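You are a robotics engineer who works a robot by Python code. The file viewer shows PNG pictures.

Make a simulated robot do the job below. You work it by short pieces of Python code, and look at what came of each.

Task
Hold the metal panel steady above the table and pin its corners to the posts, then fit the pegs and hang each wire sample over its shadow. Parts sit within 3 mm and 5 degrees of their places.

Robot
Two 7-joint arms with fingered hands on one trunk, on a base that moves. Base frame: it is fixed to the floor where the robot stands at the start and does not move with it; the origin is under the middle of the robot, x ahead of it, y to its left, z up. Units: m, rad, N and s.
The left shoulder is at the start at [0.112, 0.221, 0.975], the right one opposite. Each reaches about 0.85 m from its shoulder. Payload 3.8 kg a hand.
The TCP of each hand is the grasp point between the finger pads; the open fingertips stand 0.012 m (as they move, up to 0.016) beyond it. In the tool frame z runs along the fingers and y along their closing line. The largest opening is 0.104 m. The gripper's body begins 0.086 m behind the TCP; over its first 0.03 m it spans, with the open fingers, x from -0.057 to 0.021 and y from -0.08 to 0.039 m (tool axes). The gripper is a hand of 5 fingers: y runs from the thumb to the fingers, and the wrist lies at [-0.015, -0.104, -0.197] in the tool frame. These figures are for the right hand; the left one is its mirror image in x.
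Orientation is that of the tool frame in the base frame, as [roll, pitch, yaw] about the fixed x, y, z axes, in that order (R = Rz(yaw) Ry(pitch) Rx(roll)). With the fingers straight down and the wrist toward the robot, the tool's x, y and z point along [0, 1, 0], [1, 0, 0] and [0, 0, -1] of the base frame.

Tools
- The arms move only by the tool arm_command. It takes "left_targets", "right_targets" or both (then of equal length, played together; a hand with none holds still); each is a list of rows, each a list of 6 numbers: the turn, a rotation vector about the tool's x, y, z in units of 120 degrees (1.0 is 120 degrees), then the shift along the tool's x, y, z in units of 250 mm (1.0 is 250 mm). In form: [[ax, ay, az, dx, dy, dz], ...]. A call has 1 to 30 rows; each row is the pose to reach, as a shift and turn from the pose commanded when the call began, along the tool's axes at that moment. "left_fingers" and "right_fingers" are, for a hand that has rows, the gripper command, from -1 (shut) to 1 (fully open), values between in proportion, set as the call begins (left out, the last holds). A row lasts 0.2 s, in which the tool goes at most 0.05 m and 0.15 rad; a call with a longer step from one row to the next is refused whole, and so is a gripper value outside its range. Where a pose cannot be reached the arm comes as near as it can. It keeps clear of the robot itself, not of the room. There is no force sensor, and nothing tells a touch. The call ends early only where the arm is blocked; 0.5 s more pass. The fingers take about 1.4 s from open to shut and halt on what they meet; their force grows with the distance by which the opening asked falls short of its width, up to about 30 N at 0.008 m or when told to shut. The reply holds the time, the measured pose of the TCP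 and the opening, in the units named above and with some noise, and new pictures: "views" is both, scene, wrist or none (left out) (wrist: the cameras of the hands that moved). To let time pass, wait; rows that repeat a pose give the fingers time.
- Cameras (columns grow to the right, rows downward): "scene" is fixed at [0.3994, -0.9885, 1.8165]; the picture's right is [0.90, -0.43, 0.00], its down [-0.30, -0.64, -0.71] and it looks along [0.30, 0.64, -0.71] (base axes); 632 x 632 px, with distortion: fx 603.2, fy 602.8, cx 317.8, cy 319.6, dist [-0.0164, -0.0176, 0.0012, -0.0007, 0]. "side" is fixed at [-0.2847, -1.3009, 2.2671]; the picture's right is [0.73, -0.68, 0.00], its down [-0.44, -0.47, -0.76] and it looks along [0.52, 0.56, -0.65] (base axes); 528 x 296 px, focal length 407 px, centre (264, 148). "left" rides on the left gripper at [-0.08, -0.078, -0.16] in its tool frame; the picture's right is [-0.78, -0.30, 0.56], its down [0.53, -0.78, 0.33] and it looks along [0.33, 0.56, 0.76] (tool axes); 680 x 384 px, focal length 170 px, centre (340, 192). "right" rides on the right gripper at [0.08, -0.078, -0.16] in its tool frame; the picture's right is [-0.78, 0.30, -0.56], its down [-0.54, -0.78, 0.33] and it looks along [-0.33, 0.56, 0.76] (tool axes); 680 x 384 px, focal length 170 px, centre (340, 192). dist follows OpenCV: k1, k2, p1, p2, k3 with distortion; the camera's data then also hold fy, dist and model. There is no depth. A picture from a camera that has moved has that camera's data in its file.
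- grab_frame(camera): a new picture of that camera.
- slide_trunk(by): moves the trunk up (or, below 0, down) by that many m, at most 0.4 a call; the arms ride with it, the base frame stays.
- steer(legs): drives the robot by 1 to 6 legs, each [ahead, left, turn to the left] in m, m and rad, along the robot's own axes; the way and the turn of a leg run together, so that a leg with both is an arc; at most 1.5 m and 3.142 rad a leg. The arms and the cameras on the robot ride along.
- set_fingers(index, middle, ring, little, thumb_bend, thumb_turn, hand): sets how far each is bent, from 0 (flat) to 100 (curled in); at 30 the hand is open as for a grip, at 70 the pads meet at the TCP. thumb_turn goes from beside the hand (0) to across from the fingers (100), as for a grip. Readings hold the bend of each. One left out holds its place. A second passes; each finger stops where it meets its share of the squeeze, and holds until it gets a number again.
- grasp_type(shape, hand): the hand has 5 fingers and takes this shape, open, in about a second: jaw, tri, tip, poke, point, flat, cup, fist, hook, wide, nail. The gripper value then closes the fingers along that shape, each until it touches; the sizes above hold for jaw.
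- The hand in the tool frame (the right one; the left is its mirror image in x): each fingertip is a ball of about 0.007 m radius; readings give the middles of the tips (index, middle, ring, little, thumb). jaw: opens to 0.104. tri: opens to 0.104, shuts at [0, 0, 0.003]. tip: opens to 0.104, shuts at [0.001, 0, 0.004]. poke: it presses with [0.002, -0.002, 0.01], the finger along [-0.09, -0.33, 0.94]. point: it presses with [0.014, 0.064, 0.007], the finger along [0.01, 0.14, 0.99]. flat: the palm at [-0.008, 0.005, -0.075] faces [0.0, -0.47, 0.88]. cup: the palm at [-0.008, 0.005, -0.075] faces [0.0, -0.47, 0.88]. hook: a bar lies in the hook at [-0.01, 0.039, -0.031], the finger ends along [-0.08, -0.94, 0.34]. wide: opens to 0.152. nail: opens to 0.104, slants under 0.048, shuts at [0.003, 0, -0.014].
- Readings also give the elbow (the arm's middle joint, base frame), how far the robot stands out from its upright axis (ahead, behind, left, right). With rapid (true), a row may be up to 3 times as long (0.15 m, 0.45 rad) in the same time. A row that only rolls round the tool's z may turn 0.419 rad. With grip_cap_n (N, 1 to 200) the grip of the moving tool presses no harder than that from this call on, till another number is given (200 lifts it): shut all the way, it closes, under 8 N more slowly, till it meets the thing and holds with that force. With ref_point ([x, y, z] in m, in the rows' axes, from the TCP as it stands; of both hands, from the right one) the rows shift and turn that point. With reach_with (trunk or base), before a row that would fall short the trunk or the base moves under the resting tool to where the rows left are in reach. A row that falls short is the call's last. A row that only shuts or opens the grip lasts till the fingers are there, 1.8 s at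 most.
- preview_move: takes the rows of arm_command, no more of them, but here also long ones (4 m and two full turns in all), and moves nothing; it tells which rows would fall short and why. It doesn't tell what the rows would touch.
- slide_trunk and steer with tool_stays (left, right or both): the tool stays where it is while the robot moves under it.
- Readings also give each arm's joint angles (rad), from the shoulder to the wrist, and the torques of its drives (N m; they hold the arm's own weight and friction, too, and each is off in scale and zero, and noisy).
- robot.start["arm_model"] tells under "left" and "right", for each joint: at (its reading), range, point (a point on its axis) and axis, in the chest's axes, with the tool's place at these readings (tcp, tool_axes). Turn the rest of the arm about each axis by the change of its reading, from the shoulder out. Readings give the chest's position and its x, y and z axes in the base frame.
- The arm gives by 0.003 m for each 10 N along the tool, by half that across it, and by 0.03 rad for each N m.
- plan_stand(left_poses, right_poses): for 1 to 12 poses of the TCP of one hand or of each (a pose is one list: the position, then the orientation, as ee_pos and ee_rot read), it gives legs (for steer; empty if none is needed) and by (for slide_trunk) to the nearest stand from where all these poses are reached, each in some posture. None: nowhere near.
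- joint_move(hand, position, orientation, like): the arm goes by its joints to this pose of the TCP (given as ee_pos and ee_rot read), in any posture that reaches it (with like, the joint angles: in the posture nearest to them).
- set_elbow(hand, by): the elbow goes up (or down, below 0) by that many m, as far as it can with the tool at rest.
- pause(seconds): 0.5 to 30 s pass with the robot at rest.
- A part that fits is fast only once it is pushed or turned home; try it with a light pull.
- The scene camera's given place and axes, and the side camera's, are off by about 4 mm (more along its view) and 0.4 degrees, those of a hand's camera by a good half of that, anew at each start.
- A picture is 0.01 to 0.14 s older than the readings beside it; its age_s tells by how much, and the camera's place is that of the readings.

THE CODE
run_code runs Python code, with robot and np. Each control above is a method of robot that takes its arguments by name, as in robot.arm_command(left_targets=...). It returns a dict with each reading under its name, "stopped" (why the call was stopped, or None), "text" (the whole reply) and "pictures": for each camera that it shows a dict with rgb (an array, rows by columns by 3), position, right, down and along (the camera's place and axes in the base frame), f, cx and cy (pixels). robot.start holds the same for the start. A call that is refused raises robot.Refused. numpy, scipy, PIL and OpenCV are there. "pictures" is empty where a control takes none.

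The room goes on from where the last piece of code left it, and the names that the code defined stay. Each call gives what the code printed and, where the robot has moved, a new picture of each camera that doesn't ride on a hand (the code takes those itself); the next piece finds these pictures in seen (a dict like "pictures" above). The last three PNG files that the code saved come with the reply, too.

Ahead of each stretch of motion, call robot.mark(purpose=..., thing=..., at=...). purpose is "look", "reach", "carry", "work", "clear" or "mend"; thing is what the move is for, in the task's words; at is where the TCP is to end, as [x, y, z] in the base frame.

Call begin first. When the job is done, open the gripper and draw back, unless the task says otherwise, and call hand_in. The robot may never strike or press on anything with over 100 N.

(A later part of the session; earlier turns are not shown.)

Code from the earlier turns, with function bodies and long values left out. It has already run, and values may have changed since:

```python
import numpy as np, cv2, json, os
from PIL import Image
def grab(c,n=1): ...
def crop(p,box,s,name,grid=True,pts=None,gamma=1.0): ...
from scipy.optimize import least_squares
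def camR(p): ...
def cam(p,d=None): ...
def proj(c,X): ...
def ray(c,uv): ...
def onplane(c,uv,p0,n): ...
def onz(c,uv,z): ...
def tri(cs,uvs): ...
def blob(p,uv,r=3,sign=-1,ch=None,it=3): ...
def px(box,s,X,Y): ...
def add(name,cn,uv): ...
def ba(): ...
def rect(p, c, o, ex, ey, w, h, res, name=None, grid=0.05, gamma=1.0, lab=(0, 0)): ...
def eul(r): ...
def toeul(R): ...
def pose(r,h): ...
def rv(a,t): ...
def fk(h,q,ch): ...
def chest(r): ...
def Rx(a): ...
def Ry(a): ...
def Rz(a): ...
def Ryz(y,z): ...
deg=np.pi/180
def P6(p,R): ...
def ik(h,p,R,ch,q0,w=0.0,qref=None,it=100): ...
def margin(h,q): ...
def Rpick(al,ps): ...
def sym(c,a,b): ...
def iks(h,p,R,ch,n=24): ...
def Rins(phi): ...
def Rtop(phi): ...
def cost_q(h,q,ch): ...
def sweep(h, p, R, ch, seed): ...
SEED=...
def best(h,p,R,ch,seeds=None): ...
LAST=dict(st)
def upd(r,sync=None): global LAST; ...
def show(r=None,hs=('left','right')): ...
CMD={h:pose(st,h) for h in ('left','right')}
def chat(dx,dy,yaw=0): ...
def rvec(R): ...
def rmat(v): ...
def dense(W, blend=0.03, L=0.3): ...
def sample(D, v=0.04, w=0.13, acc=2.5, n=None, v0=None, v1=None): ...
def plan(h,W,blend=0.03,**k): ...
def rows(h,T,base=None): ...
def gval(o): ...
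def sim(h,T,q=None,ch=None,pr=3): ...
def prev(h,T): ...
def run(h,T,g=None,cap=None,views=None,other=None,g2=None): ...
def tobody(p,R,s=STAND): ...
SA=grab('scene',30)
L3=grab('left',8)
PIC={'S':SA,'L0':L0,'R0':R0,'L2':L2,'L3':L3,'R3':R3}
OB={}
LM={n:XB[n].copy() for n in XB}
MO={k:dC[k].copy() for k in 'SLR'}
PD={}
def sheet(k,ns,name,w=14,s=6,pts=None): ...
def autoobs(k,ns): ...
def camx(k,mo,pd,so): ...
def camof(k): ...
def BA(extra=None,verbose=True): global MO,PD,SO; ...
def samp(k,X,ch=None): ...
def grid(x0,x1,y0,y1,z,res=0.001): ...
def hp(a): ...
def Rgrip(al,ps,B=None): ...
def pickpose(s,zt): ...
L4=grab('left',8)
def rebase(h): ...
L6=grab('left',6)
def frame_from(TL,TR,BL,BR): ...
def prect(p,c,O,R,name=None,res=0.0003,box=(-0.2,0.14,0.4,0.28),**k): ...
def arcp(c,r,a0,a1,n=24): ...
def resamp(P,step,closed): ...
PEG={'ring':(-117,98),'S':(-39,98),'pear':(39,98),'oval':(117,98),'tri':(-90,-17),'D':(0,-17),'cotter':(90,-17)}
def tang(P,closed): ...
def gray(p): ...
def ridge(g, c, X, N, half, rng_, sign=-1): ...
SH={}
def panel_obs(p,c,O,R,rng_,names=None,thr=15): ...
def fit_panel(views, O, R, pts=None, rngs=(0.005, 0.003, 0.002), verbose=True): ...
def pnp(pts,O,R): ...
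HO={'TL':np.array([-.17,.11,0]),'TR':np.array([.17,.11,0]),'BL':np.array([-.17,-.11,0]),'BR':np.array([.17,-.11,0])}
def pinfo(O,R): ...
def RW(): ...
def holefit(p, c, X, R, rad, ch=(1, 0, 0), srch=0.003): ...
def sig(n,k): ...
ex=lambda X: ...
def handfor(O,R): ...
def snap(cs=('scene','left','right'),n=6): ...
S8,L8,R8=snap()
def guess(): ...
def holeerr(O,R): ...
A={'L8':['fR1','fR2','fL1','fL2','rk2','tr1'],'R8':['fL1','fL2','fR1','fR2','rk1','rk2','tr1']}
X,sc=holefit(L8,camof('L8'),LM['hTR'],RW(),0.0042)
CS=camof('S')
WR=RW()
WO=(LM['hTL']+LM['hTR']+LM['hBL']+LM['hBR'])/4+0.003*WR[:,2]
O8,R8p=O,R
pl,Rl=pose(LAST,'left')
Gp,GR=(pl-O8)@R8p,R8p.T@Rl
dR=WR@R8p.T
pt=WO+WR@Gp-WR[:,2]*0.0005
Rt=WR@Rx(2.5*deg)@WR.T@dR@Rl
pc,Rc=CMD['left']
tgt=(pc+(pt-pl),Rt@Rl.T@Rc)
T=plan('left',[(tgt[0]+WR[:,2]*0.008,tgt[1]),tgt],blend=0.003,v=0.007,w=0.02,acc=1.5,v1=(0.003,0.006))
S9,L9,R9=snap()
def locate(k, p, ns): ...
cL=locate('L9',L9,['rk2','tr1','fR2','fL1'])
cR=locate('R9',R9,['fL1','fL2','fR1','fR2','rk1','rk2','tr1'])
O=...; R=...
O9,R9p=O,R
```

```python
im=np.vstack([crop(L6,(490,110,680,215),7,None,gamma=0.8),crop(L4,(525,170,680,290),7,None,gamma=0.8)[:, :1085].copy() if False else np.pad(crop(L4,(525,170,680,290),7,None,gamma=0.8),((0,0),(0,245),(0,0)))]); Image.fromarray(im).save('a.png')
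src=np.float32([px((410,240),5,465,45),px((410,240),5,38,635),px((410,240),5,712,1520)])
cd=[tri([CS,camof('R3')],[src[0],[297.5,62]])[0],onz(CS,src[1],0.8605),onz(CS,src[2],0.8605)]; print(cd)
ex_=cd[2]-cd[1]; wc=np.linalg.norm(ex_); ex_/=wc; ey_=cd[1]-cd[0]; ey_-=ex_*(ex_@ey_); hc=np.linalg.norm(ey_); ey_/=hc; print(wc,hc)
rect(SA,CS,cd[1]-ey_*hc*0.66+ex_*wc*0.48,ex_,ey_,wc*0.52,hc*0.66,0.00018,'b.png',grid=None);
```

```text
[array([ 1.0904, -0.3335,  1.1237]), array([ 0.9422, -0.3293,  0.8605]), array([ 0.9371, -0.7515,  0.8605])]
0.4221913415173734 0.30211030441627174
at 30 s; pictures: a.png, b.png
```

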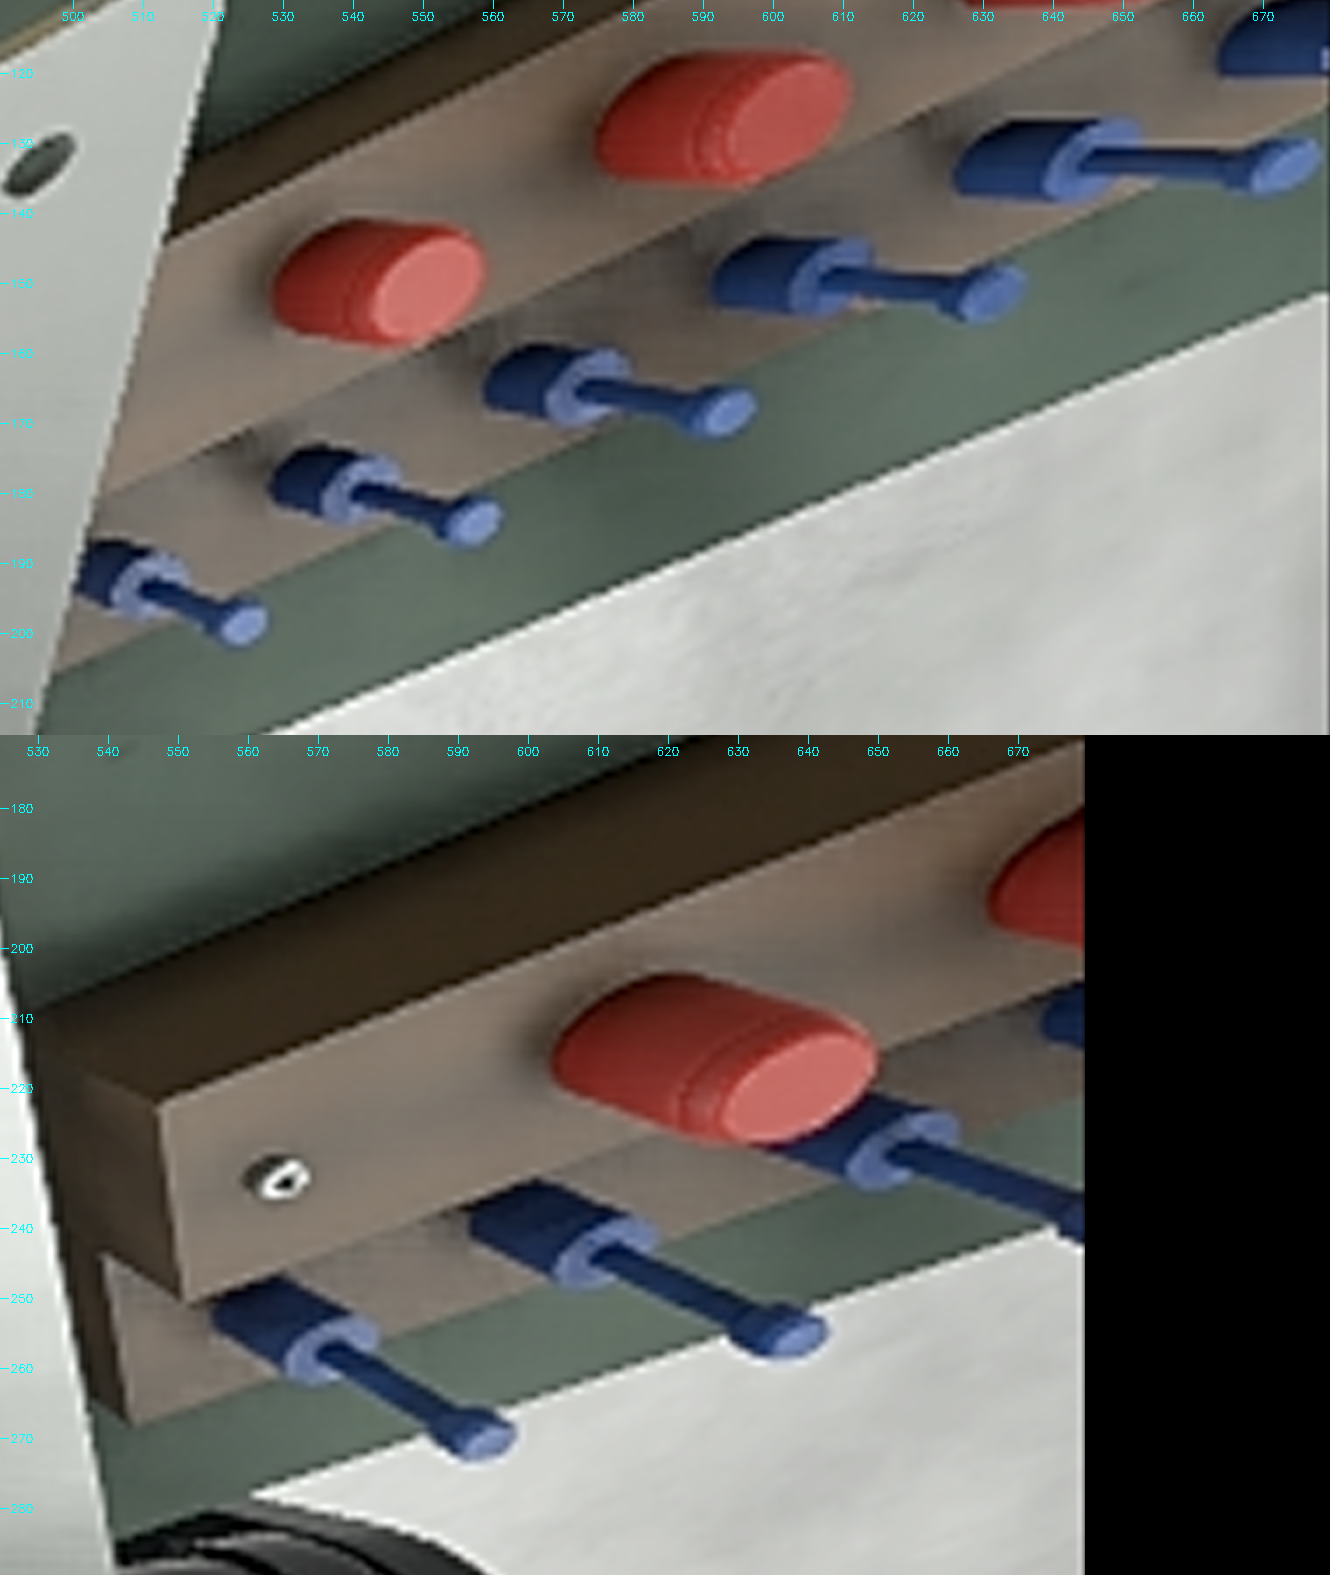

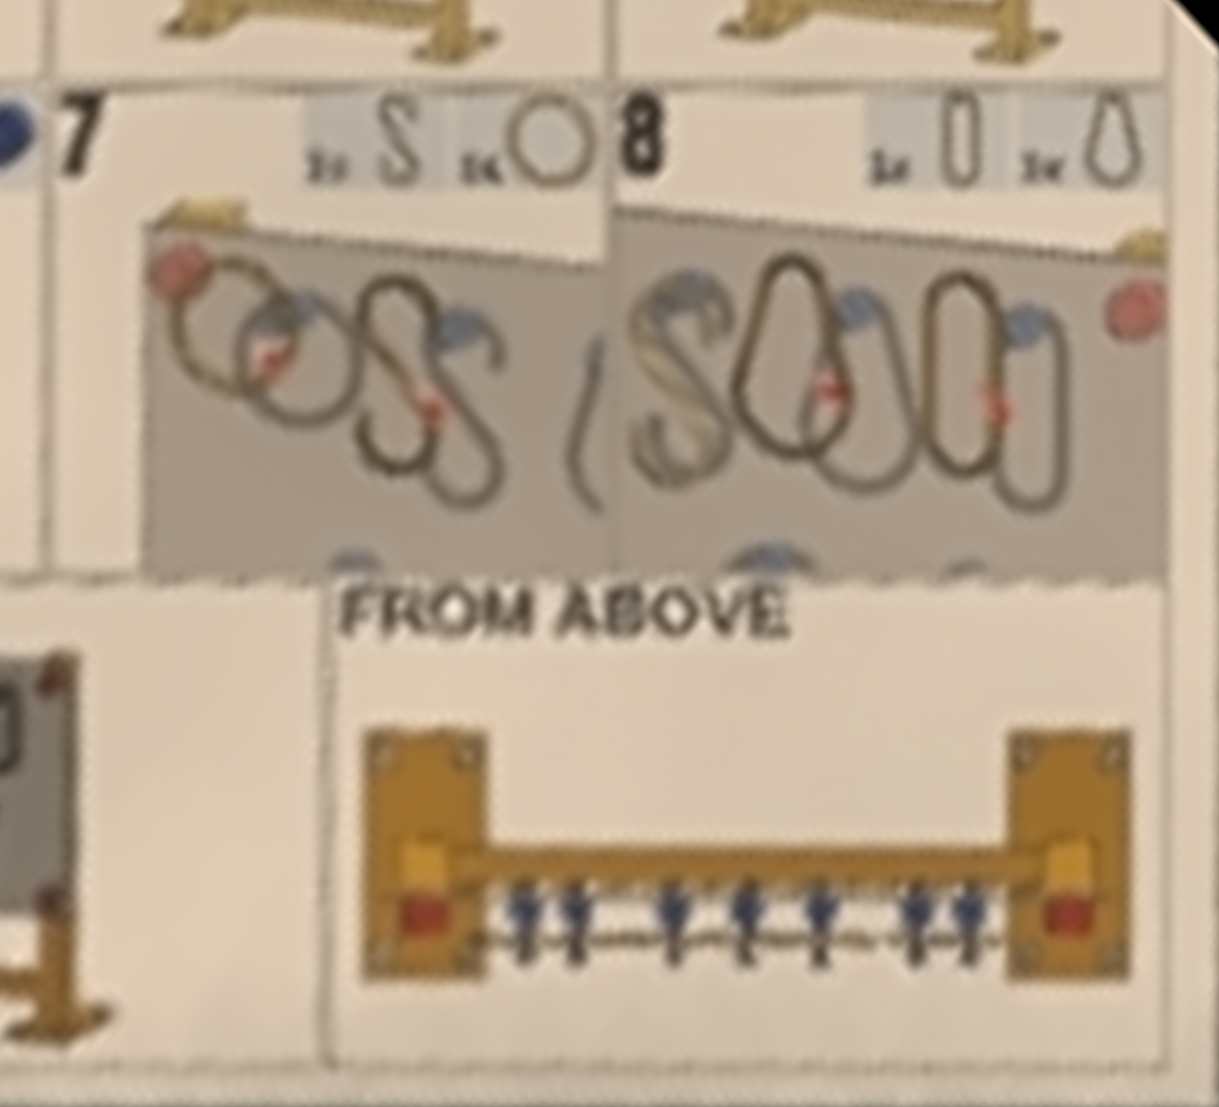

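```python
def chroma(p,col):
    key='c'+col
    if key not in p:
        f=p['f32']; r,g,b=f[...,0],f[...,1],f[...,2]
        p[key]={'red':(r-g)/(r+g+20)-np.clip(g-b-12,0,None)/(g+b+20),'blue':(b-r)/(b+r+20)}[col].astype(np.float32)
    return p[key]
THR={'red':0.27,'blue':0.17}
def circ(X,R,r,h,n=28):
    a=np.linspace(0,2*np.pi,n,endpoint=False); return X+R@[0,0,h]+r*(np.c_[np.cos(a),np.sin(a)]@R[:,:2].T)
def hulls(c,X,R,prof):
    out=[]
    for seg in prof:
        uv=proj(c,np.concatenate([circ(X,R,r,h) for r,h in seg])); i=cv2.convexHull(uv.astype(np.float32),returnPoints=False).ravel(); out.append(uv[i])
    return out
def sdist(H,q):
    d=[]
    for P in H:
        e=np.roll(P,-1,0)-P; n=np.c_[e[:,1],-e[:,0]]; n/=np.linalg.norm(n,axis=1)[:,None]+1e-12; n*=np.sign(np.sum(n*(P-P.mean(0))))
        d.append(np.max(np.einsum('qpk,pk->qp',q[:,None]-P[None],n),1))
    return np.min(d,0)
def contour(p,col,H,m=3,thr=None):
    A=np.concatenate(H); g=chroma(p,col); x0,y0=np.maximum(np.floor(A.min(0)-m-2).astype(int),0); x1,y1=np.minimum(np.ceil(A.max(0)+m+3).astype(int),g.shape[::-1])
    if x1-x0<4 or y1-y0<4: return np.zeros((0,2))
    s=6; u=cv2.resize(g[y0:y1,x0:x1],None,fx=s,fy=s,interpolation=cv2.INTER_CUBIC)
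    cs,_=cv2.findContours((u>(thr or THR[col])).astype(np.uint8),cv2.RETR_LIST,cv2.CHAIN_APPROX_NONE)
    if not cs: return np.zeros((0,2))
    q=np.concatenate([c[::3,0] for c in cs]).astype(float); q=q[(q[:,0]>0)&(q[:,1]>0)&(q[:,0]<u.shape[1]-1)&(q[:,1]<u.shape[0]-1)]
    q=(q+0.5)/s-0.5+[x0,y0]
    return q[np.abs(sdist(H,q))<m] if len(q) else q
def draw(im,H,box,s,col=(0,255,0)):
    for P in H: cv2.polylines(im,[np.int32(((P-np.round(box[:2])+0.5)*s-0.5)*16)],True,col,1,cv2.LINE_AA,4)
    return im
def pinprof(r,h): return [[(r,0),(r,h-0.0012),(r-0.0012,h)]]
def pegprof(rc,hc,rn,rk,hk,ht): return [[(rc,0),(rc,hc)],[(rn,hc),(rn,hk)],[(rk,hk),(rk,ht)]]
PIC['L6']=L6; PD['L6']=np.zeros(6); locate('L6',L6,['fL1']) if False else None
I3=np.eye(3)
PINS=[np.array([0.6405-0.0405*i*0.061,-0.037-0.061*i,0.889]) for i in range(4)]
PEGS=[np.array([0.5905-0.0405*i*0.045,0.008-0.045*i,0.873]) for i in range(7)]
def fitrack(Xs,col,mk,par,ks):
    n=len(Xs); x=np.r_[np.concatenate([X[:2] for X in Xs]),Xs[0][2],par]
    for m in (4,2,1.2):
        get=lambda x,i: np.r_[x[2*i:2*i+2],x[2*n]]
        ob=[(i,camof(k),contour(PIC[k],col,hulls(camof(k),get(x,i),I3,mk(*x[2*n+1:])),m)) for k in ks for i in range(n)]; ob=[o for o in ob if len(o[2])>20]
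        f=lambda x: np.concatenate([sdist(hulls(c,get(x,i),I3,mk(*x[2*n+1:])),q) for i,c,q in ob])
        s=least_squares(f,x,loss='cauchy',f_scale=0.5,x_scale=0.001,diff_step=None,max_nfev=8); x=s.x
    print(col,'res',np.median(np.abs(s.fun)),'z',x[2*n],'par',x[2*n+1:]*1e3); return [get(x,i) for i in range(n)],x[2*n+1:]
ks=['S','L0','L3','L7','L8','R3','R7','R0']
PINS,pp=fitrack(PINS,'red',pinprof,[0.012,0.018],ks+['L4']); print(np.array(PINS))
PEGS,gp=fitrack(PEGS,'blue',pegprof,[0.008,0.014,0.003,0.005,0.032,0.036],ks+['L4']); print(np.array(PEGS))
box=(490,130,680,290); im=crop(L3,box,7,None)
for X in PINS: draw(im,hulls(camof('L3'),X,I3,pinprof(*pp)),box,7)
for X in PEGS: draw(im,hulls(camof('L3'),X,I3,pegprof(*gp)),box,7)
Image.fromarray(im).save('a.png')
box=(180,280,300,425); im=crop(SA,box,8,None)
for X in PINS: draw(im,hulls(CS,X,I3,pinprof(*pp)),box,8)
for X in PEGS: draw(im,hulls(CS,X,I3,pegprof(*gp)),box,8)
Image.fromarray(im).save('b.png')
```

```text
red res 0.23619742534923185 z 0.8881416722012638 par [12.006  15.8662]
[[ 0.6406 -0.038   0.8881]
 [ 0.6382 -0.0976  0.8881]
 [ 0.6358 -0.1577  0.8881]
 [ 0.6333 -0.2176  0.8881]]
blue res 0.22509215712522082 z 0.8743194192813547 par [ 7.5047 11.3072 -2.7708  5.0847 30.0922 32.727 ]
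[[ 0.5879  0.0095  0.8743]
 [ 0.586  -0.0354  0.8743]
 [ 0.5841 -0.0805  0.8743]
 [ 0.5823 -0.1254  0.8743]
 [ 0.5804 -0.1705  0.8743]
 [ 0.5786 -0.2155  0.8743]
 [ 0.5767 -0.2605  0.8743]]
at 30 s; pictures: a.png, b.png
```

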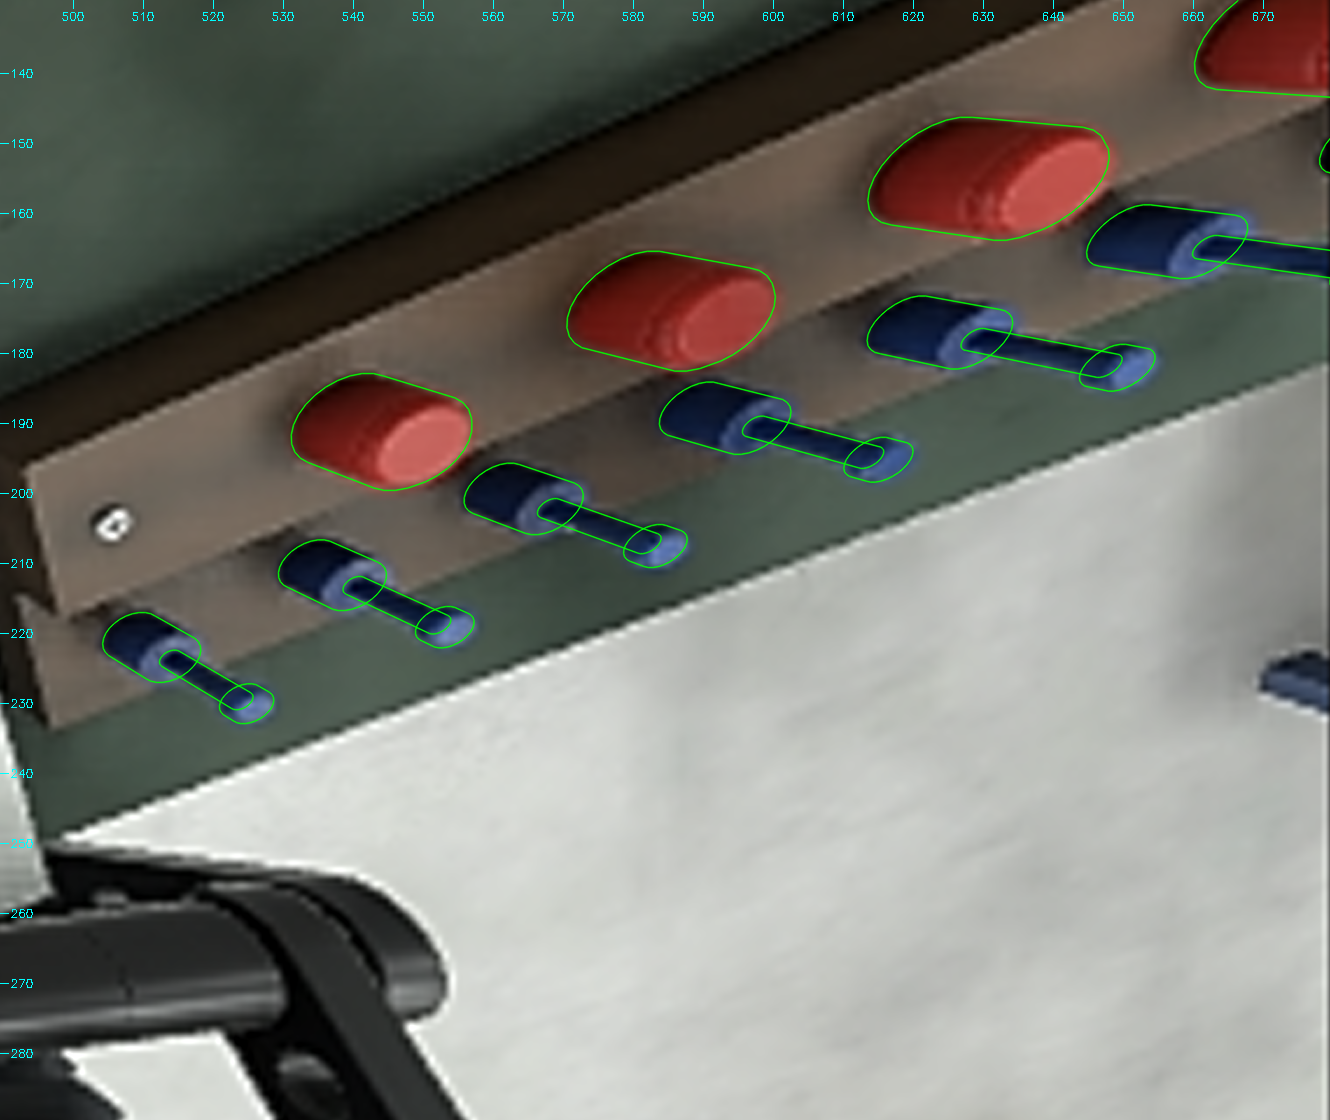

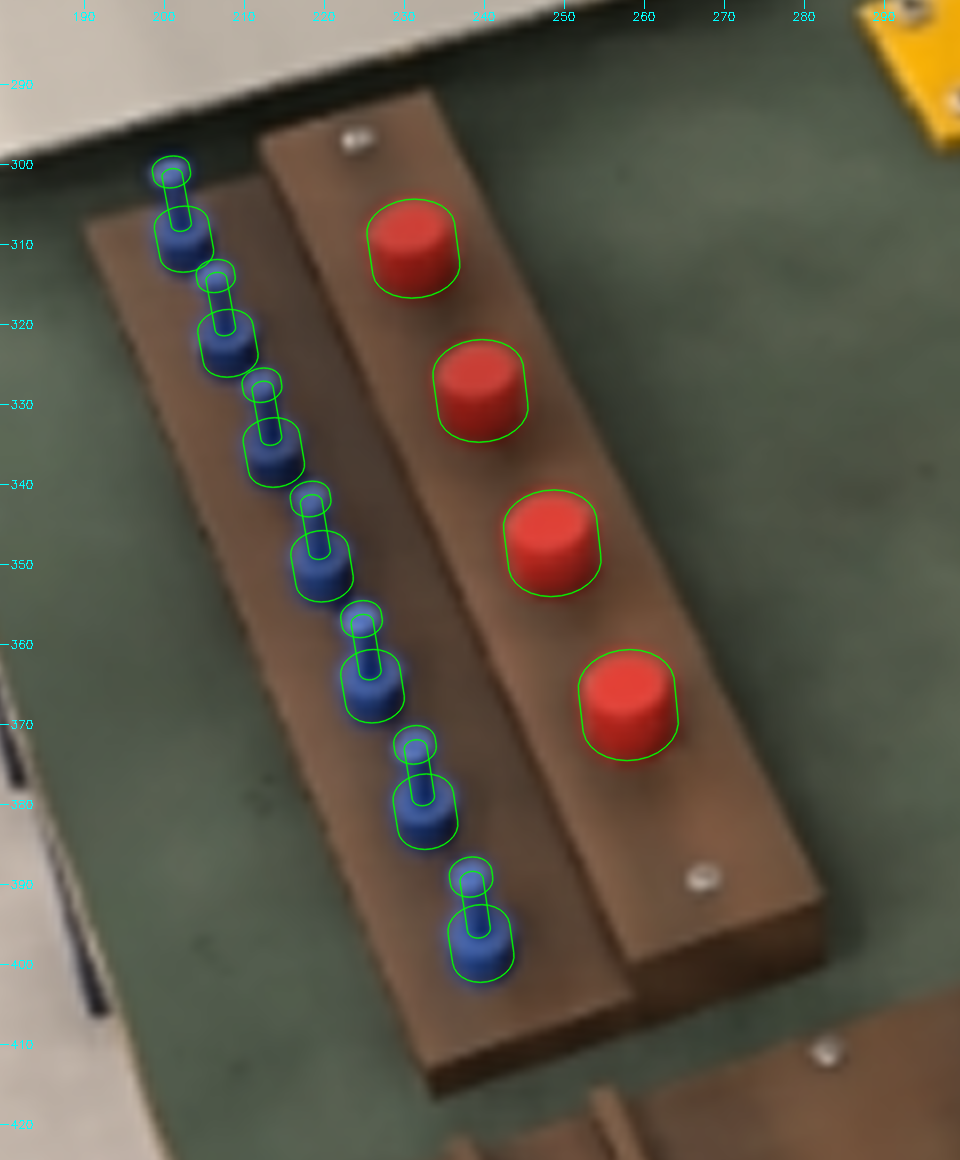

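```python
robot.mark(purpose='reach',thing='pin',at=[float(x) for x in PINS[3]+[0,0,0.013]])
r=upd(robot.grasp_type(shape='tri',hand='right')); show(); print(LAST['right_fingertips'],LAST['right_shape'])
ch=chest(LAST); q0=np.array(LAST['right_joint angles'])
for a in (60,90,120):
    for nm,p,R in [('pre',PINS[3]+[0,0,0.07],Rtop(a*deg)),('pick',PINS[3]+[0,0,0.013],Rtop(a*deg)),('TR',WO+WR@[.17,.11,0.03],Rins(a*deg))]:
        q,c=best('right',p,R,ch,[SEED['right'][0],SEED['right'][3]]); print(a,nm,np.round(q,2),round(c,2),np.round(fk('right',q,ch)[2][3],2))
```

```text
left [ 0.836  -0.1699  1.2154] [3.067 0.12  1.164] open 0.0021  dev mm [-0.6 -0.1  0.7] mrad [-3.  0.  4.]
   q [1.627, 0.269, -1.236, 1.363, 0.949, -1.447, 1.052] tau [21.88, 1.24, 10.32, 0.91, -2.19, 1.63, 0.15] bend [68.0, 71.0, 73.0, 71.0, 73.0, 100.0]
right [ 0.5405 -0.3487  1.3068] [-3.141  0.     1.177] open 0.1021  dev mm [ 0.7  0.2 -1.1] mrad [ 2.  2. -1.]
   q [0.26, 1.993, 0.333, 2.08, -1.283, 1.286, -2.515] tau [6.21, 8.45, 6.13, -4.35, -0.44, -0.71, -0.07] bend [31.0, 30.0, 93.0, 92.0, 30.0, 97.0]
t 31.0 base [0.2955, 0.084, -0.395] chest [0.2757, 0.0914, 1.2781] [0.9243, -0.3804, -0.0325]
[[0.0083, 0.0582, 0.0035], [-0.009, 0.059, 0.0041], [-0.0251, -0.0071, -0.0518], [-0.0376, -0.0093, -0.0546], [0.0002, -0.0589, 0.0016]] tri
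60 pre [ 1.62  0.92 -1.99  2.2   0.65 -1.26  1.71] 0.14 [ 0.33 -0.4   1.27]
60 pick [ 1.47  0.88 -2.    2.11  0.5  -1.21  1.77] 0.03 [ 0.34 -0.4   1.24]
60 TR [ 0.38  0.48 -0.36  1.77 -1.57 -0.45  2.6 ] 0.03 [ 0.29 -0.29  1.04]
90 pre [ 1.59  1.09 -1.95  2.19  0.74 -0.86  1.08] 0.12 [ 0.28 -0.42  1.26]
90 pick [ 1.5   1.03 -2.02  2.09  0.56 -0.77  1.2 ] 0.02 [ 0.3  -0.41  1.25]
90 TR [ 1.04  1.   -1.31  1.66 -1.58 -0.88  2.76] 0.27 [ 0.29 -0.4   1.19]
120 pre [ 1.68  1.11 -2.04  2.05  1.33 -0.57  0.14] 0.0 [ 0.27 -0.42  1.28]
120 pick [ 0.7   1.05 -1.07  1.96  1.11 -0.8  -0.06] 0.0 [ 0.24 -0.39  1.15]
120 TR [ 1.68  1.01 -2.07  1.57 -1.71 -1.    2.7 ] 0.16 [ 0.3  -0.41  1.28]
at 31 s; pictures: scene, side
```

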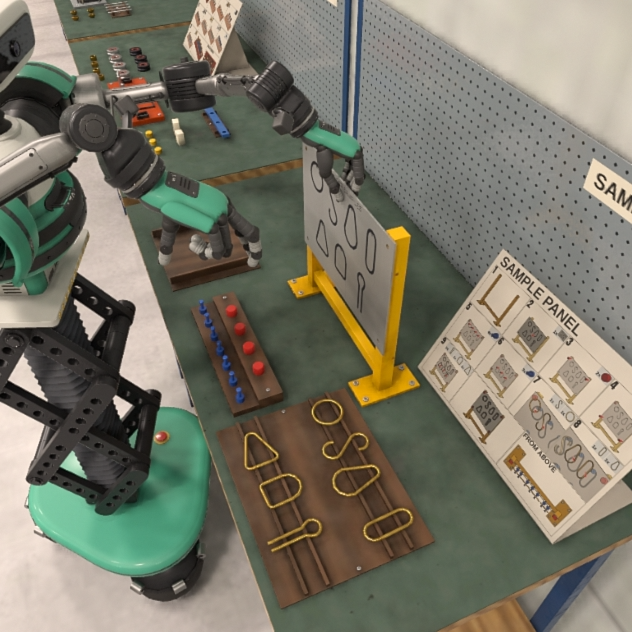

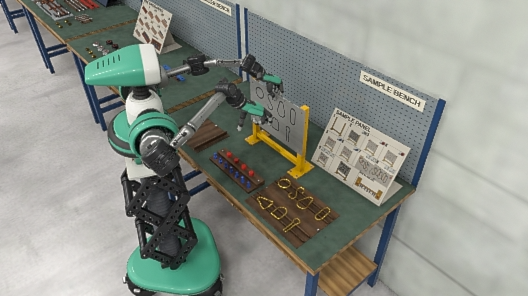

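```python
def handsph(h,op=0.04):
    m=1 if h=='right' else -1; y=op/2+0.007; S=[]
    def seg(a,b,r0,r1,n):
        for t in np.linspace(0,1,n): S.append(np.r_[np.array(a)+(np.array(b)-np.array(a))*t,r0+(r1-r0)*t])
    for x in (0.008,-0.009):
        seg([x,y,0.004],[x,y*0.6+0.03,-0.034],.008,.010,4); seg([x,y*0.6+0.03,-0.034],[x,0.03,-0.078],.010,.012,3)
    seg([0,-y,0.003],[0.005,-y*0.5-0.031,-0.05],.008,.012,5); seg([0.005,-y*0.5-0.031,-0.05],[0.005,-0.027,-0.09],.014,.018,3)
    for x in (-0.027,-0.044): seg([x,0.028,-0.075],[x,0.015,-0.028],.011,.011,3); seg([x,0.015,-0.028],[x,-0.008,-0.045],.010,.010,3)
    for x in (0.003,-0.017,-0.038): seg([x,0.02,-0.09],[x*0.6-0.006,-0.045,-0.12],.021,.026,3)
    seg([-0.015,-0.06,-0.138],[-0.015,-0.104,-0.197],.038,.042,4)
    S.append(np.r_[0.088,-0.088,-0.175,0.027])
    S=np.array(S); S[:,0]*=m; return S
def armsph(h,q,ch,op=0.04):
    p,R,P,A=fk(h,q,ch); H=handsph(h,op); S=[np.c_[p+H[:,:3]@R.T,H[:,3]]]
    def seg(a,b,r0,r1,n): t=np.linspace(0,1,n)[:,None]; S.append(np.c_[a+(b-a)*t,r0+(r1-r0)*t])
    seg(P[5]-A[5]*0.06,P[5]+A[5]*0.06,.032,.032,3); seg(P[4],P[5],.038,.035,6); seg(P[3],P[4],.06,.04,3); seg(P[3]-A[3]*0.03,P[3]+A[3]*0.03,.06,.06,2); seg(P[2],P[3],.055,.05,5)
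    return np.concatenate(S),len(H)
def boxd(S,c,R,hs):
    d=np.abs((S[:,:3]-c)@R)-hs; return np.linalg.norm(np.clip(d,0,None),axis=1)+np.minimum(d.max(1),0)-S[:,3]
def env():
    B=np.array([WR[:,0],-WR[:,2],WR[:,1]]).T; E={}   # x right, y away, z up
    E['table']=(np.array([0.85,-0.13,0.84]),B,np.array([0.65,0.352,0.02]))
    E['panel']=(WO-WR[:,2]*0.0015,WR,np.array([.19,.13,.0015]))
    for n,u in (('postL',-.17),('postR',.17)): E[n]=(WO+WR@[u,-0.058,-0.017],WR,np.array([.014,.192,.014]))
    E['rack']=(np.array([0.637,-0.128,0.874]),B,np.array([.163,.026,.014])); E['rack2']=(np.array([0.582,-0.126,0.867]),B,np.array([.163,.028,.007]))
    E['ptray']=(np.array([0.663,0.242,0.872]),B,np.array([.12,.108,.013]))
    for i,X in enumerate(PINS):
        if i in PINLEFT: E['pin%d'%i]=(X+[0,0,.008],B,np.array([.012,.012,.008]))
    for i,X in enumerate(PEGS):
        if i in PEGLEFT: E['peg%d'%i]=(X+[0,0,.0165],B,np.array([.006,.006,.0165]))
    for n in PEGIN: E['P'+n]=(WO+WR@[PEG[n][0]/1e3,PEG[n][1]/1e3,0.0165],WR,np.array([.006,.006,.0165]))
    for n in PININ: E['N'+n]=(WO+WR@(HO[n]+[0,0,0.008]),WR,np.array([.012,.012,.008]))
    for n in HUNG:
        P=SH[n][0]; E['H'+n]=(WO+WR@np.r_[(P.min(0)+P.max(0))/2,0.021],WR,np.r_[(P.max(0)-P.min(0))/2+0.0025,0.003])
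    E['card']=(np.array([1.05,-0.54,0.99]),I3,np.array([.11,.21,.13]))
    return E
PINLEFT={0,1,2,3}; PEGLEFT=set(range(7)); PEGIN=[]; PININ=[]; HUNG=[]
def clear(h,Q,op=0.04,skip=(),ch=None,pr=True,oq=None):
    ch=ch or chest(LAST); E=env(); o='left' if h=='right' else 'right'; res={}
    for i,q in enumerate(Q):
        OS=armsph(o,np.array(LAST[o+'_joint angles']) if oq is None else oq[i],ch,0.01)[0]
        S,nh=armsph(h,q,ch,op); d={n:boxd(S,*b).min() for n,b in E.items() if n not in skip}
        d['otherarm']=(np.linalg.norm(S[:,None,:3]-OS[None,:,:3],axis=2)-S[:,None,3]-OS[None,:,3]).min()
        d['head']=boxd(S[:-5],ch[0]+ch[1]@[0,0,0.22],ch[1],np.array([.17,.11,.08])).min()
        L=(S[:,:3]-ch[0])@ch[1]; d['belly']=(np.hypot(np.clip(np.hypot(L[:,0],L[:,1])-0.13,0,None),L[:,2]+0.19)-0.045-S[:,3]).min()
        for n,v in d.items():
            if n not in res or v<res[n][0]: res[n]=(v,i)
    out=sorted(res.items(),key=lambda a:a[1][0])
    if pr: print('clear mm:',', '.join('%s %.0f@%d'%(n,v*1e3,i) for n,(v,i) in out[:6]))
    return out[0][1][0]
for a,el in ((90,None),(110,None)):
    for seed in ([0.9,1.0,-1.1,2.1,0.4,-1.1,1.0],[0.6,1.1,-0.7,2.1,0.4,-1.1,1.0]):
        q1,e=ik('right',PINS[3]+[0,0,0.085],Rtop(a*deg),ch,seed); print(a,np.round(q1,2),e,np.round(fk('right',q1,ch)[2][3],2))
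        Q=[q0+(q1-q0)*t for t in np.linspace(0,1,21)]; clear('right',Q,0.1)
        print(np.round([fk('right',q,ch)[0] for q in Q[::3]],2).tolist())
```

```text
90 [ 0.88  1.1  -1.15  2.21  0.74 -1.08  0.8 ] 9.273139011345082e-11 [ 0.25 -0.41  1.18]
clear mm: peg5 55@20, panel 61@15, postR 64@15, peg6 66@20, peg4 66@20, pin3 71@20
[[0.54, -0.35, 1.31], [0.59, -0.28, 1.32], [0.64, -0.26, 1.37], [0.68, -0.32, 1.38], [0.71, -0.37, 1.31], [0.72, -0.36, 1.17], [0.68, -0.29, 1.04]]
90 [ 0.62  1.01 -0.86  2.21  0.7  -1.18  0.68] 5.172219774361506e-12 [ 0.24 -0.39  1.14]
clear mm: peg5 55@20, panel 62@15, postR 65@15, peg6 66@20, peg4 66@20, otherarm 67@7
[[0.54, -0.35, 1.31], [0.6, -0.27, 1.32], [0.64, -0.26, 1.37], [0.68, -0.32, 1.39], [0.71, -0.38, 1.31], [0.72, -0.38, 1.18], [0.68, -0.3, 1.04]]
110 [ 0.96  1.15 -1.2   2.12  1.06 -0.89  0.31] 5.185723076232974e-12 [ 0.24 -0.41  1.2 ]
clear mm: peg5 56@20, peg6 58@20, panel 60@15, postR 63@15, pin3 69@20, pin2 70@20
[[0.54, -0.35, 1.31], [0.59, -0.28, 1.32], [0.63, -0.26, 1.37], [0.67, -0.32, 1.39], [0.71, -0.38, 1.32], [0.72, -0.37, 1.18], [0.69, -0.29, 1.04]]
110 [ 0.69  1.08 -0.9   2.12  1.02 -1.    0.23] 1.7267756506420204e-11 [ 0.24 -0.4   1.16]
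clear mm: peg5 56@20, peg6 58@20, panel 60@15, postR 63@15, otherarm 65@7, pin3 69@20
[[0.54, -0.35, 1.31], [0.59, -0.27, 1.32], [0.63, -0.26, 1.38], [0.67, -0.32, 1.4], [0.71, -0.39, 1.33], [0.72, -0.39, 1.18], [0.69, -0.3, 1.04]]
at 31 s; pictures: none, as the robot has not moved
```

```python
Rp=Rtop(95*deg); pp0=PINS[3]+[0,0,0.105]
q1,e=ik('right',pp0,Rp,ch,[0.8,1.05,-1.05,2.2,0.8,-1.1,0.7]); print(np.round(q1,2))
robot.mark(purpose='reach',thing='pin',at=[float(x) for x in PINS[3]+[0,0,0.013]])
try:
    r=upd(robot.joint_move(hand='right',position=[float(x) for x in pp0],orientation=[float(x) for x in toeul(Rp)],like=[float(x) for x in q1])); CMD['right']=(pp0,Rp); show()
except robot.Refused as e: print('refused',e)
S10,L10,R10=snap()
crop(R10,(0,0,680,384),2,'a.png',gamma=0.8,pts=proj(cam(R10,MO['R']),np.array([LM[n] for n in LM if n[0] in 'frt']+[X+[0,0,.016] for X in PINS])))
cL=locate('L10',L10,['rk2','tr1','fR2','fL1']) if False else cam(L10,MO['L'])
O,R=fit_panel([(S10,CS)],O9,R9p,rngs=(0.003,0.002)); holeerr(O,R)
O,R=fit_panel([(L10,cL)],O9,R9p,rngs=(0.003,0.002)); holeerr(O,R); pinfo(O,R)
```

```text
[ 0.83  1.1  -1.02  2.21  0.84 -1.1   0.65]
left [ 0.8366 -0.1692  1.2166] [3.067 0.118 1.165] open 0.0016  dev mm [-0.   0.6  1.9] mrad [-1. -0.  5.]
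   q [1.627, 0.269, -1.236, 1.361, 0.948, -1.445, 1.052] tau [21.35, 1.26, 9.87, 0.78, -1.8, 1.26, 0.08] bend [68.0, 71.0, 73.0, 71.0, 73.0, 100.0]
right [ 0.6341 -0.2182  0.9916] [-3.14  -0.004  1.624] open 0.1021  dev mm [ 0.8 -0.6 -1.5] mrad [4. 2. 4.]
   q [0.838, 1.107, -1.033, 2.211, 0.848, -1.087, 0.648] tau [10.04, 3.59, 6.9, 1.81, -0.46, 0.65, -0.1] bend [31.0, 30.0, 95.0, 96.0, 30.0, 97.0]
t 35.0 base [0.2955, 0.084, -0.395] chest [0.2756, 0.0913, 1.2785] [0.9243, -0.3804, -0.0323]
panel fit n [586] median res px 0.05
TL [-1.64 -0.04 -0.28]  TR [-1.64 -0.03 -0.43]  BL [-1.64 -0.04 -0.29]  BR [-1.64 -0.03 -0.43]  
panel fit n [630] median res px 0.04
TL [-0.54  0.5  -0.85]  TR [-0.54  0.96 -1.25]  BL [-0.24  0.5  -1.07]  BR [-0.24  0.96 -1.47]  
O [ 0.8389 -0.1707  1.1109] 
 [[-0.0393 -0.0009 -0.9992]
 [-0.9992  0.0014  0.0393]
 [ 0.0014  1.     -0.001 ]]
tilt 89.9034536097852 TCP in panel [-0.0013  0.1057  0.0022] 
tool axes in panel
 [[-0.9273  0.3493  0.135 ]
 [-0.1168  0.0726 -0.9905]
 [-0.3557 -0.9342 -0.0265]]
bottom corners [0.8464 0.019  0.9806] [ 0.8315 -0.3608  0.9811]
tips in panel
 [[ 0.0089  0.1049 -0.0058]
 [-0.009   0.103  -0.0071]
 [-0.0261  0.1063 -0.0067]
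 [-0.0394  0.1146 -0.0181]
 [-0.0021  0.1035  0.0056]]
at 35 s; pictures: scene, side, a.png
```

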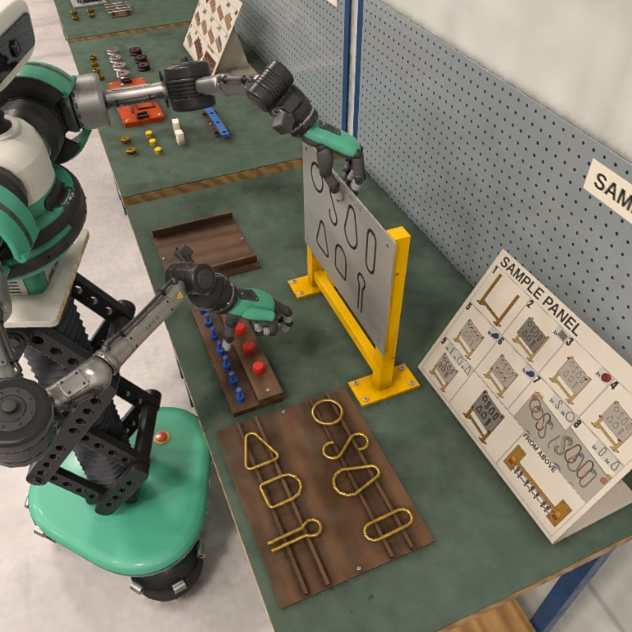

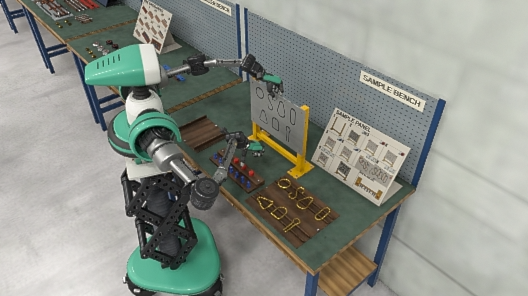

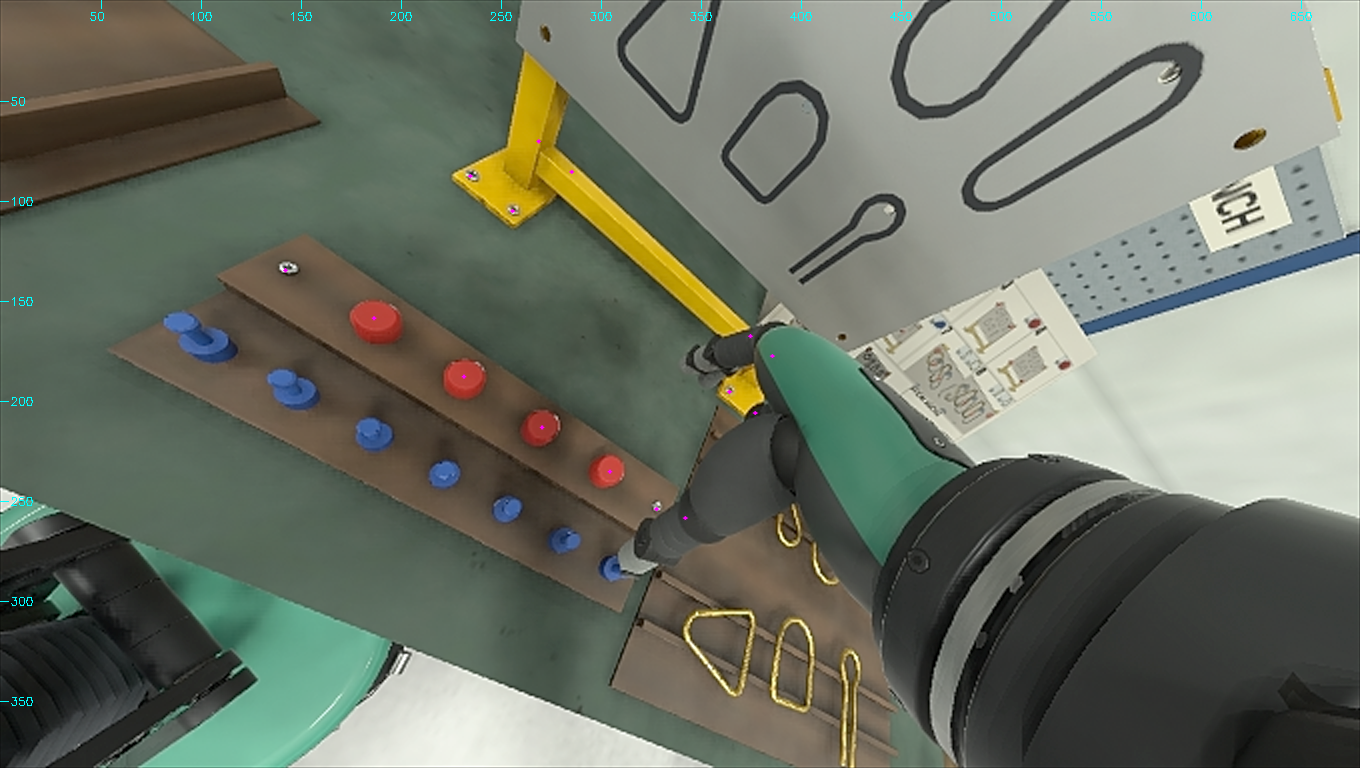

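```python
PINP=pinprof(0.012,0.016); PEGP=pegprof(0.0075,0.0115,0.0028,0.005,0.030,0.0328)
for X in PINS: X[2]=0.888
def occluded(c,X,h=None,m=0.003):
    # is the sight line to X cut by either arm's spheres?
    X=np.atleast_2d(X); out=np.zeros(len(X),bool); ch=chest(LAST)
    for hh in ('left','right'):
        S,nh=armsph(hh,np.array(LAST[hh+'_joint angles']),ch,LAST[hh+'_opening'])
        S=S[np.linalg.norm(S[:,:3]-c['t'],axis=1)>S[:,3]+0.005]
        d=X-c['t']; L=np.linalg.norm(d,axis=1); d=d/L[:,None]; t=np.clip((S[:,:3]-c['t'])@d.T,0,L[None])
        dist=np.linalg.norm(c['t']+t[...,None]*d[None]-S[:,None,:3],axis=2); out|=(dist<S[:,3:4]+m).any(0)
    return out
def inview(p,c,X,m=8):
    uv=proj(c,X); H,W=p['rgb'].shape[:2]; return ((X-c['t'])@c['R'][:,2]>0.03)&(uv[...,0]>m)&(uv[...,0]<W-m)&(uv[...,1]>m)&(uv[...,1]<H-m)
def behind_panel(c,X):
    a=(c['t']-WO)@WR; b=(X-WO)@WR
    if a[2]*b[2]>0: return False
    q=a+(b-a)*a[2]/(a[2]-b[2]); return abs(q[0])<0.2 and abs(q[1])<0.14
PANEL_FIXED=None
def locate2(p,K,skip=(),verbose=True):
    d=np.zeros(6); sg=np.array([.002]*3+[.001]*3)
    for it,(m,rg) in enumerate(((3,0.004),(1.3,0.002))):
        c=cam(p,MO[K]+d); PIC['tmp']=p; pts=[]; sil=[]
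        for n in ('fL1','fL2','fR1','fR2','rk1','rk2','tr1'):
            X=LM[n]
            if inview(p,c,X) and not occluded(c,X,m=0.008)[0] and not behind_panel(c,X):
                dep=(X-c['t'])@c['R'][:,2]; r=max(2.3,c['f']*0.0065/dep*(np.linalg.norm(X-c['t'])/dep)**0.8)*1.15
                uv=blob(p,proj(c,X),r,1,ch=[0,0,1],it=5)
                if np.isfinite(uv).all(): pts.append((X,uv))
        for col,Xs,left,prof in (('red',PINS,PINLEFT,PINP),('blue',PEGS,PEGLEFT,PEGP)):
            for i in left:
                X=Xs[i]
                if (col,i) not in skip and inview(p,c,X,14) and not occluded(c,np.array([X,X+[0,0,.03]]),m=0.008).any():
                    q=contour(p,col,hulls(c,X,I3,prof),m)
                    if len(q)>20: sil.append((X,prof,q[::3]))
        pan=None
        if PANEL_FIXED is not None:
            O,R=PANEL_FIXED; Q,U,N=panel_obs(p,c,O,R,rg,names=[n for n in SH if n not in HUNG] or ['ring']); X=O+Q@R.T
            ok=inview(p,c,X,4)&~occluded(c,X) if len(X) else []
            if np.sum(ok)>20 and len(HUNG)<7: pan=(X[ok],U[ok],N[ok])
        def f(d):
            c=cam(p,MO[K]+d); r=[d/sg]+[(proj(c,X)-uv)/0.5 for X,uv in pts]+[sdist(hulls(c,X,I3,prof),q)/1.0 for X,prof,q in sil]
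            if pan: r.append(np.sum((proj(c,pan[0])-pan[1])*pan[2],1)/0.35)
            return np.concatenate(r)
        s=least_squares(f,d,loss='cauchy',x_scale=0.001,max_nfev=10); d=s.x
    if verbose: print('locate',K,len(pts),len(sil),0 if not pan else len(pan[0]),'d',np.round(d*1e3,1),'res',np.round(np.median(np.abs(s.fun[6:])),2) if len(s.fun)>6 else None)
    p['c']=cam(p,MO[K]+d); return p['c']
def handpose(p,K):
    # the hand's pose that goes with the located camera
    h={'L':'left','R':'right'}[K]; c0=cam(p,MO[K]); c=p['c']; ph,Rh=pose(p['st'],h); dR=c['R']@c0['R'].T
    return c['t']+dR@(ph-c0['t']),dR@Rh
c=locate2(R10,'R'); ph,Rh=handpose(R10,'R'); print(ph,(ph-CMD['right'][0])*1e3,rvec(Rh@CMD['right'][1].T)*1e3, 'fk',fk('right',LAST['right_joint angles'],chest(LAST))[0])
O,R=fit_panel([(R10,c)],O9,R9p,rngs=(0.003,0.002)); holeerr(O,R)
cl=locate2(L10,'L'); O,R=fit_panel([(L10,cl)],O9,R9p,rngs=(0.003,0.002)); holeerr(O,R)
O10,R10p=fit_panel([(L10,cl),(R10,c),(S10,CS)],O9,R9p,rngs=(0.003,0.002)); holeerr(O10,R10p)
tl=[]
for n in ('TR','BL','BR'):
    im=rect(R10,c,O10+R10p@(HO[n]+[-0.03,0.035,0]),R10p[:,0],-R10p[:,1],0.06,0.07,0.00015,None,grid=None,gamma=0.6); tl.append(im)
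Image.fromarray(np.hstack(tl)).save('a.png')
```

```text
locate R 3 10 0 d [-0.4  0.1  0.5 -0.5  1.3 -0.8] res 0.32
[ 0.6324 -0.2183  0.9915] [-0.8698 -0.6962 -1.6628] [3.9987 1.8874 3.2627] fk [ 0.6329 -0.2182  0.9928]
panel fit n [413] median res px 0.05
TL [-0.65  1.24  1.14]  TR [-0.65  1.55  0.2 ]  BL [-0.45  1.24  0.53]  BR [-0.45  1.55 -0.41]  
locate L 4 1 0 d [-1.   1.4  0.7  0.2  0.8 -0.4] res 0.32
panel fit n [629] median res px 0.04
TL [-0.91  0.23  0.1 ]  TR [-0.91  0.61 -0.07]  BL [-0.67  0.23  0.26]  BR [-0.67  0.61  0.09]  
panel fit n [631, 413, 585] median res px 0.08
TL [-0.75  0.97  0.41]  TR [-0.75  1.39  0.15]  BL [-0.48  0.97  0.34]  BR [-0.48  1.39  0.08]
at 35 s; pictures: a.png
```

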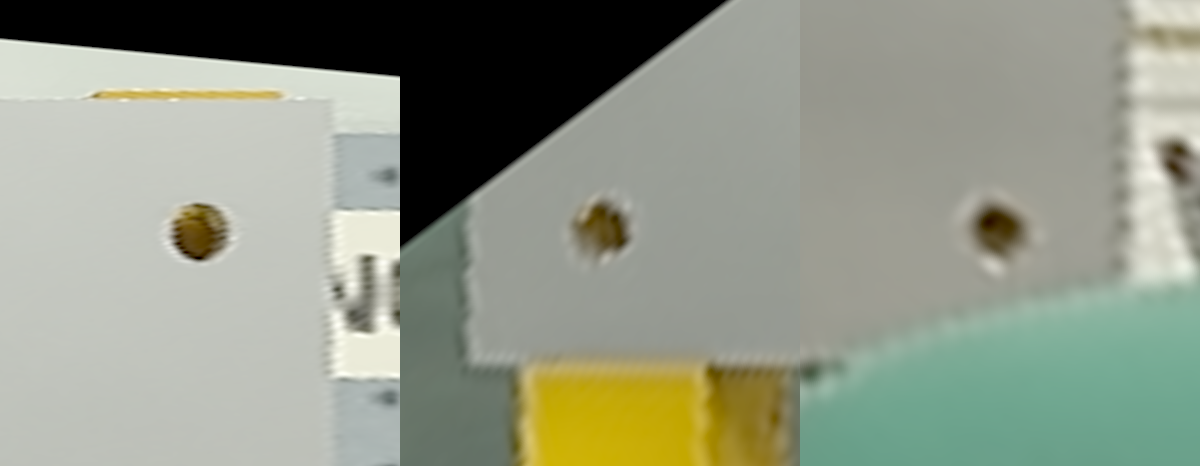

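```python
CMD['right']=(ph,Rh)   # take the located pose as the commanded one
def pinpick(i,R): return PINS[i]+[0,0,0.014]-R[:,1]*0.001
pg=pinpick(3,Rp)
T=plan('right',[(pg+[0,0,0.04],Rp),(pg,Rp)],v=0.02,v1=(0.008,0.012)); print(len(T)); Q=sim('right',T,pr=0); clear('right',Q[-3:],0.04,skip=['pin3'])
run('right',T,g=gval(0.04)); show(hs=['right']); print(LAST['right_fingertips'])
S11,R11=snap(('scene','right')); c=locate2(R11,'R',skip=[('red',3)]); ph,Rh=handpose(R11,'R'); print('pin in tool',(PINS[3]-ph)@Rh*1e3,rvec(Rh@Rp.T)*1e3)
box=(280,170,400,290); im=crop(R11,box,8,None,gamma=0.8,pts=proj(c,ph+np.array(LAST['right_fingertips'])@Rh.T)); draw(im,hulls(c,PINS[3],I3,PINP),box,8); Image.fromarray(im).save('a.png')
crop(S11,(200,300,320,420),8,'b.png',gamma=0.8,pts=proj(CS,ph+np.array(LAST['right_fingertips'])@Rh.T));
```

```text
9
clear mm: rack 2@2, peg5 8@2, rack2 17@2, table 30@2, pin2 32@0, peg6 32@2
right [ 0.6344 -0.2171  0.9054] [3.138 0.006 1.615] open 0.0402  dev mm [2.1 0.6 3.4] mrad [-6. -4. -5.]
   q [0.688, 1.042, -1.112, 2.089, 0.623, -0.935, 0.686] tau [10.4, 4.62, 6.66, 3.08, -0.34, 0.48, -0.09] bend [55.0, 55.0, 95.0, 96.0, 53.0, 100.0]
t 37.8 base [0.2955, 0.084, -0.395] chest [0.2757, 0.0913, 1.2784] [0.9243, -0.3804, -0.0324]
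[[0.0091, 0.028, 0.0035], [-0.0083, 0.0268, 0.0042], [-0.0245, -0.0065, -0.0548], [-0.0359, -0.008, -0.0621], [0.0001, -0.0282, 0.0023]]
locate R 3 9 0 d [ 1.5  2.5  2.8 -0.4  0.8 -0.6] res 0.38
pin in tool [-0.2688 -0.5683 17.6425] [-5.607  -7.3383 -7.1443]
at 38 s; pictures: scene, side, a.png, b.png
```

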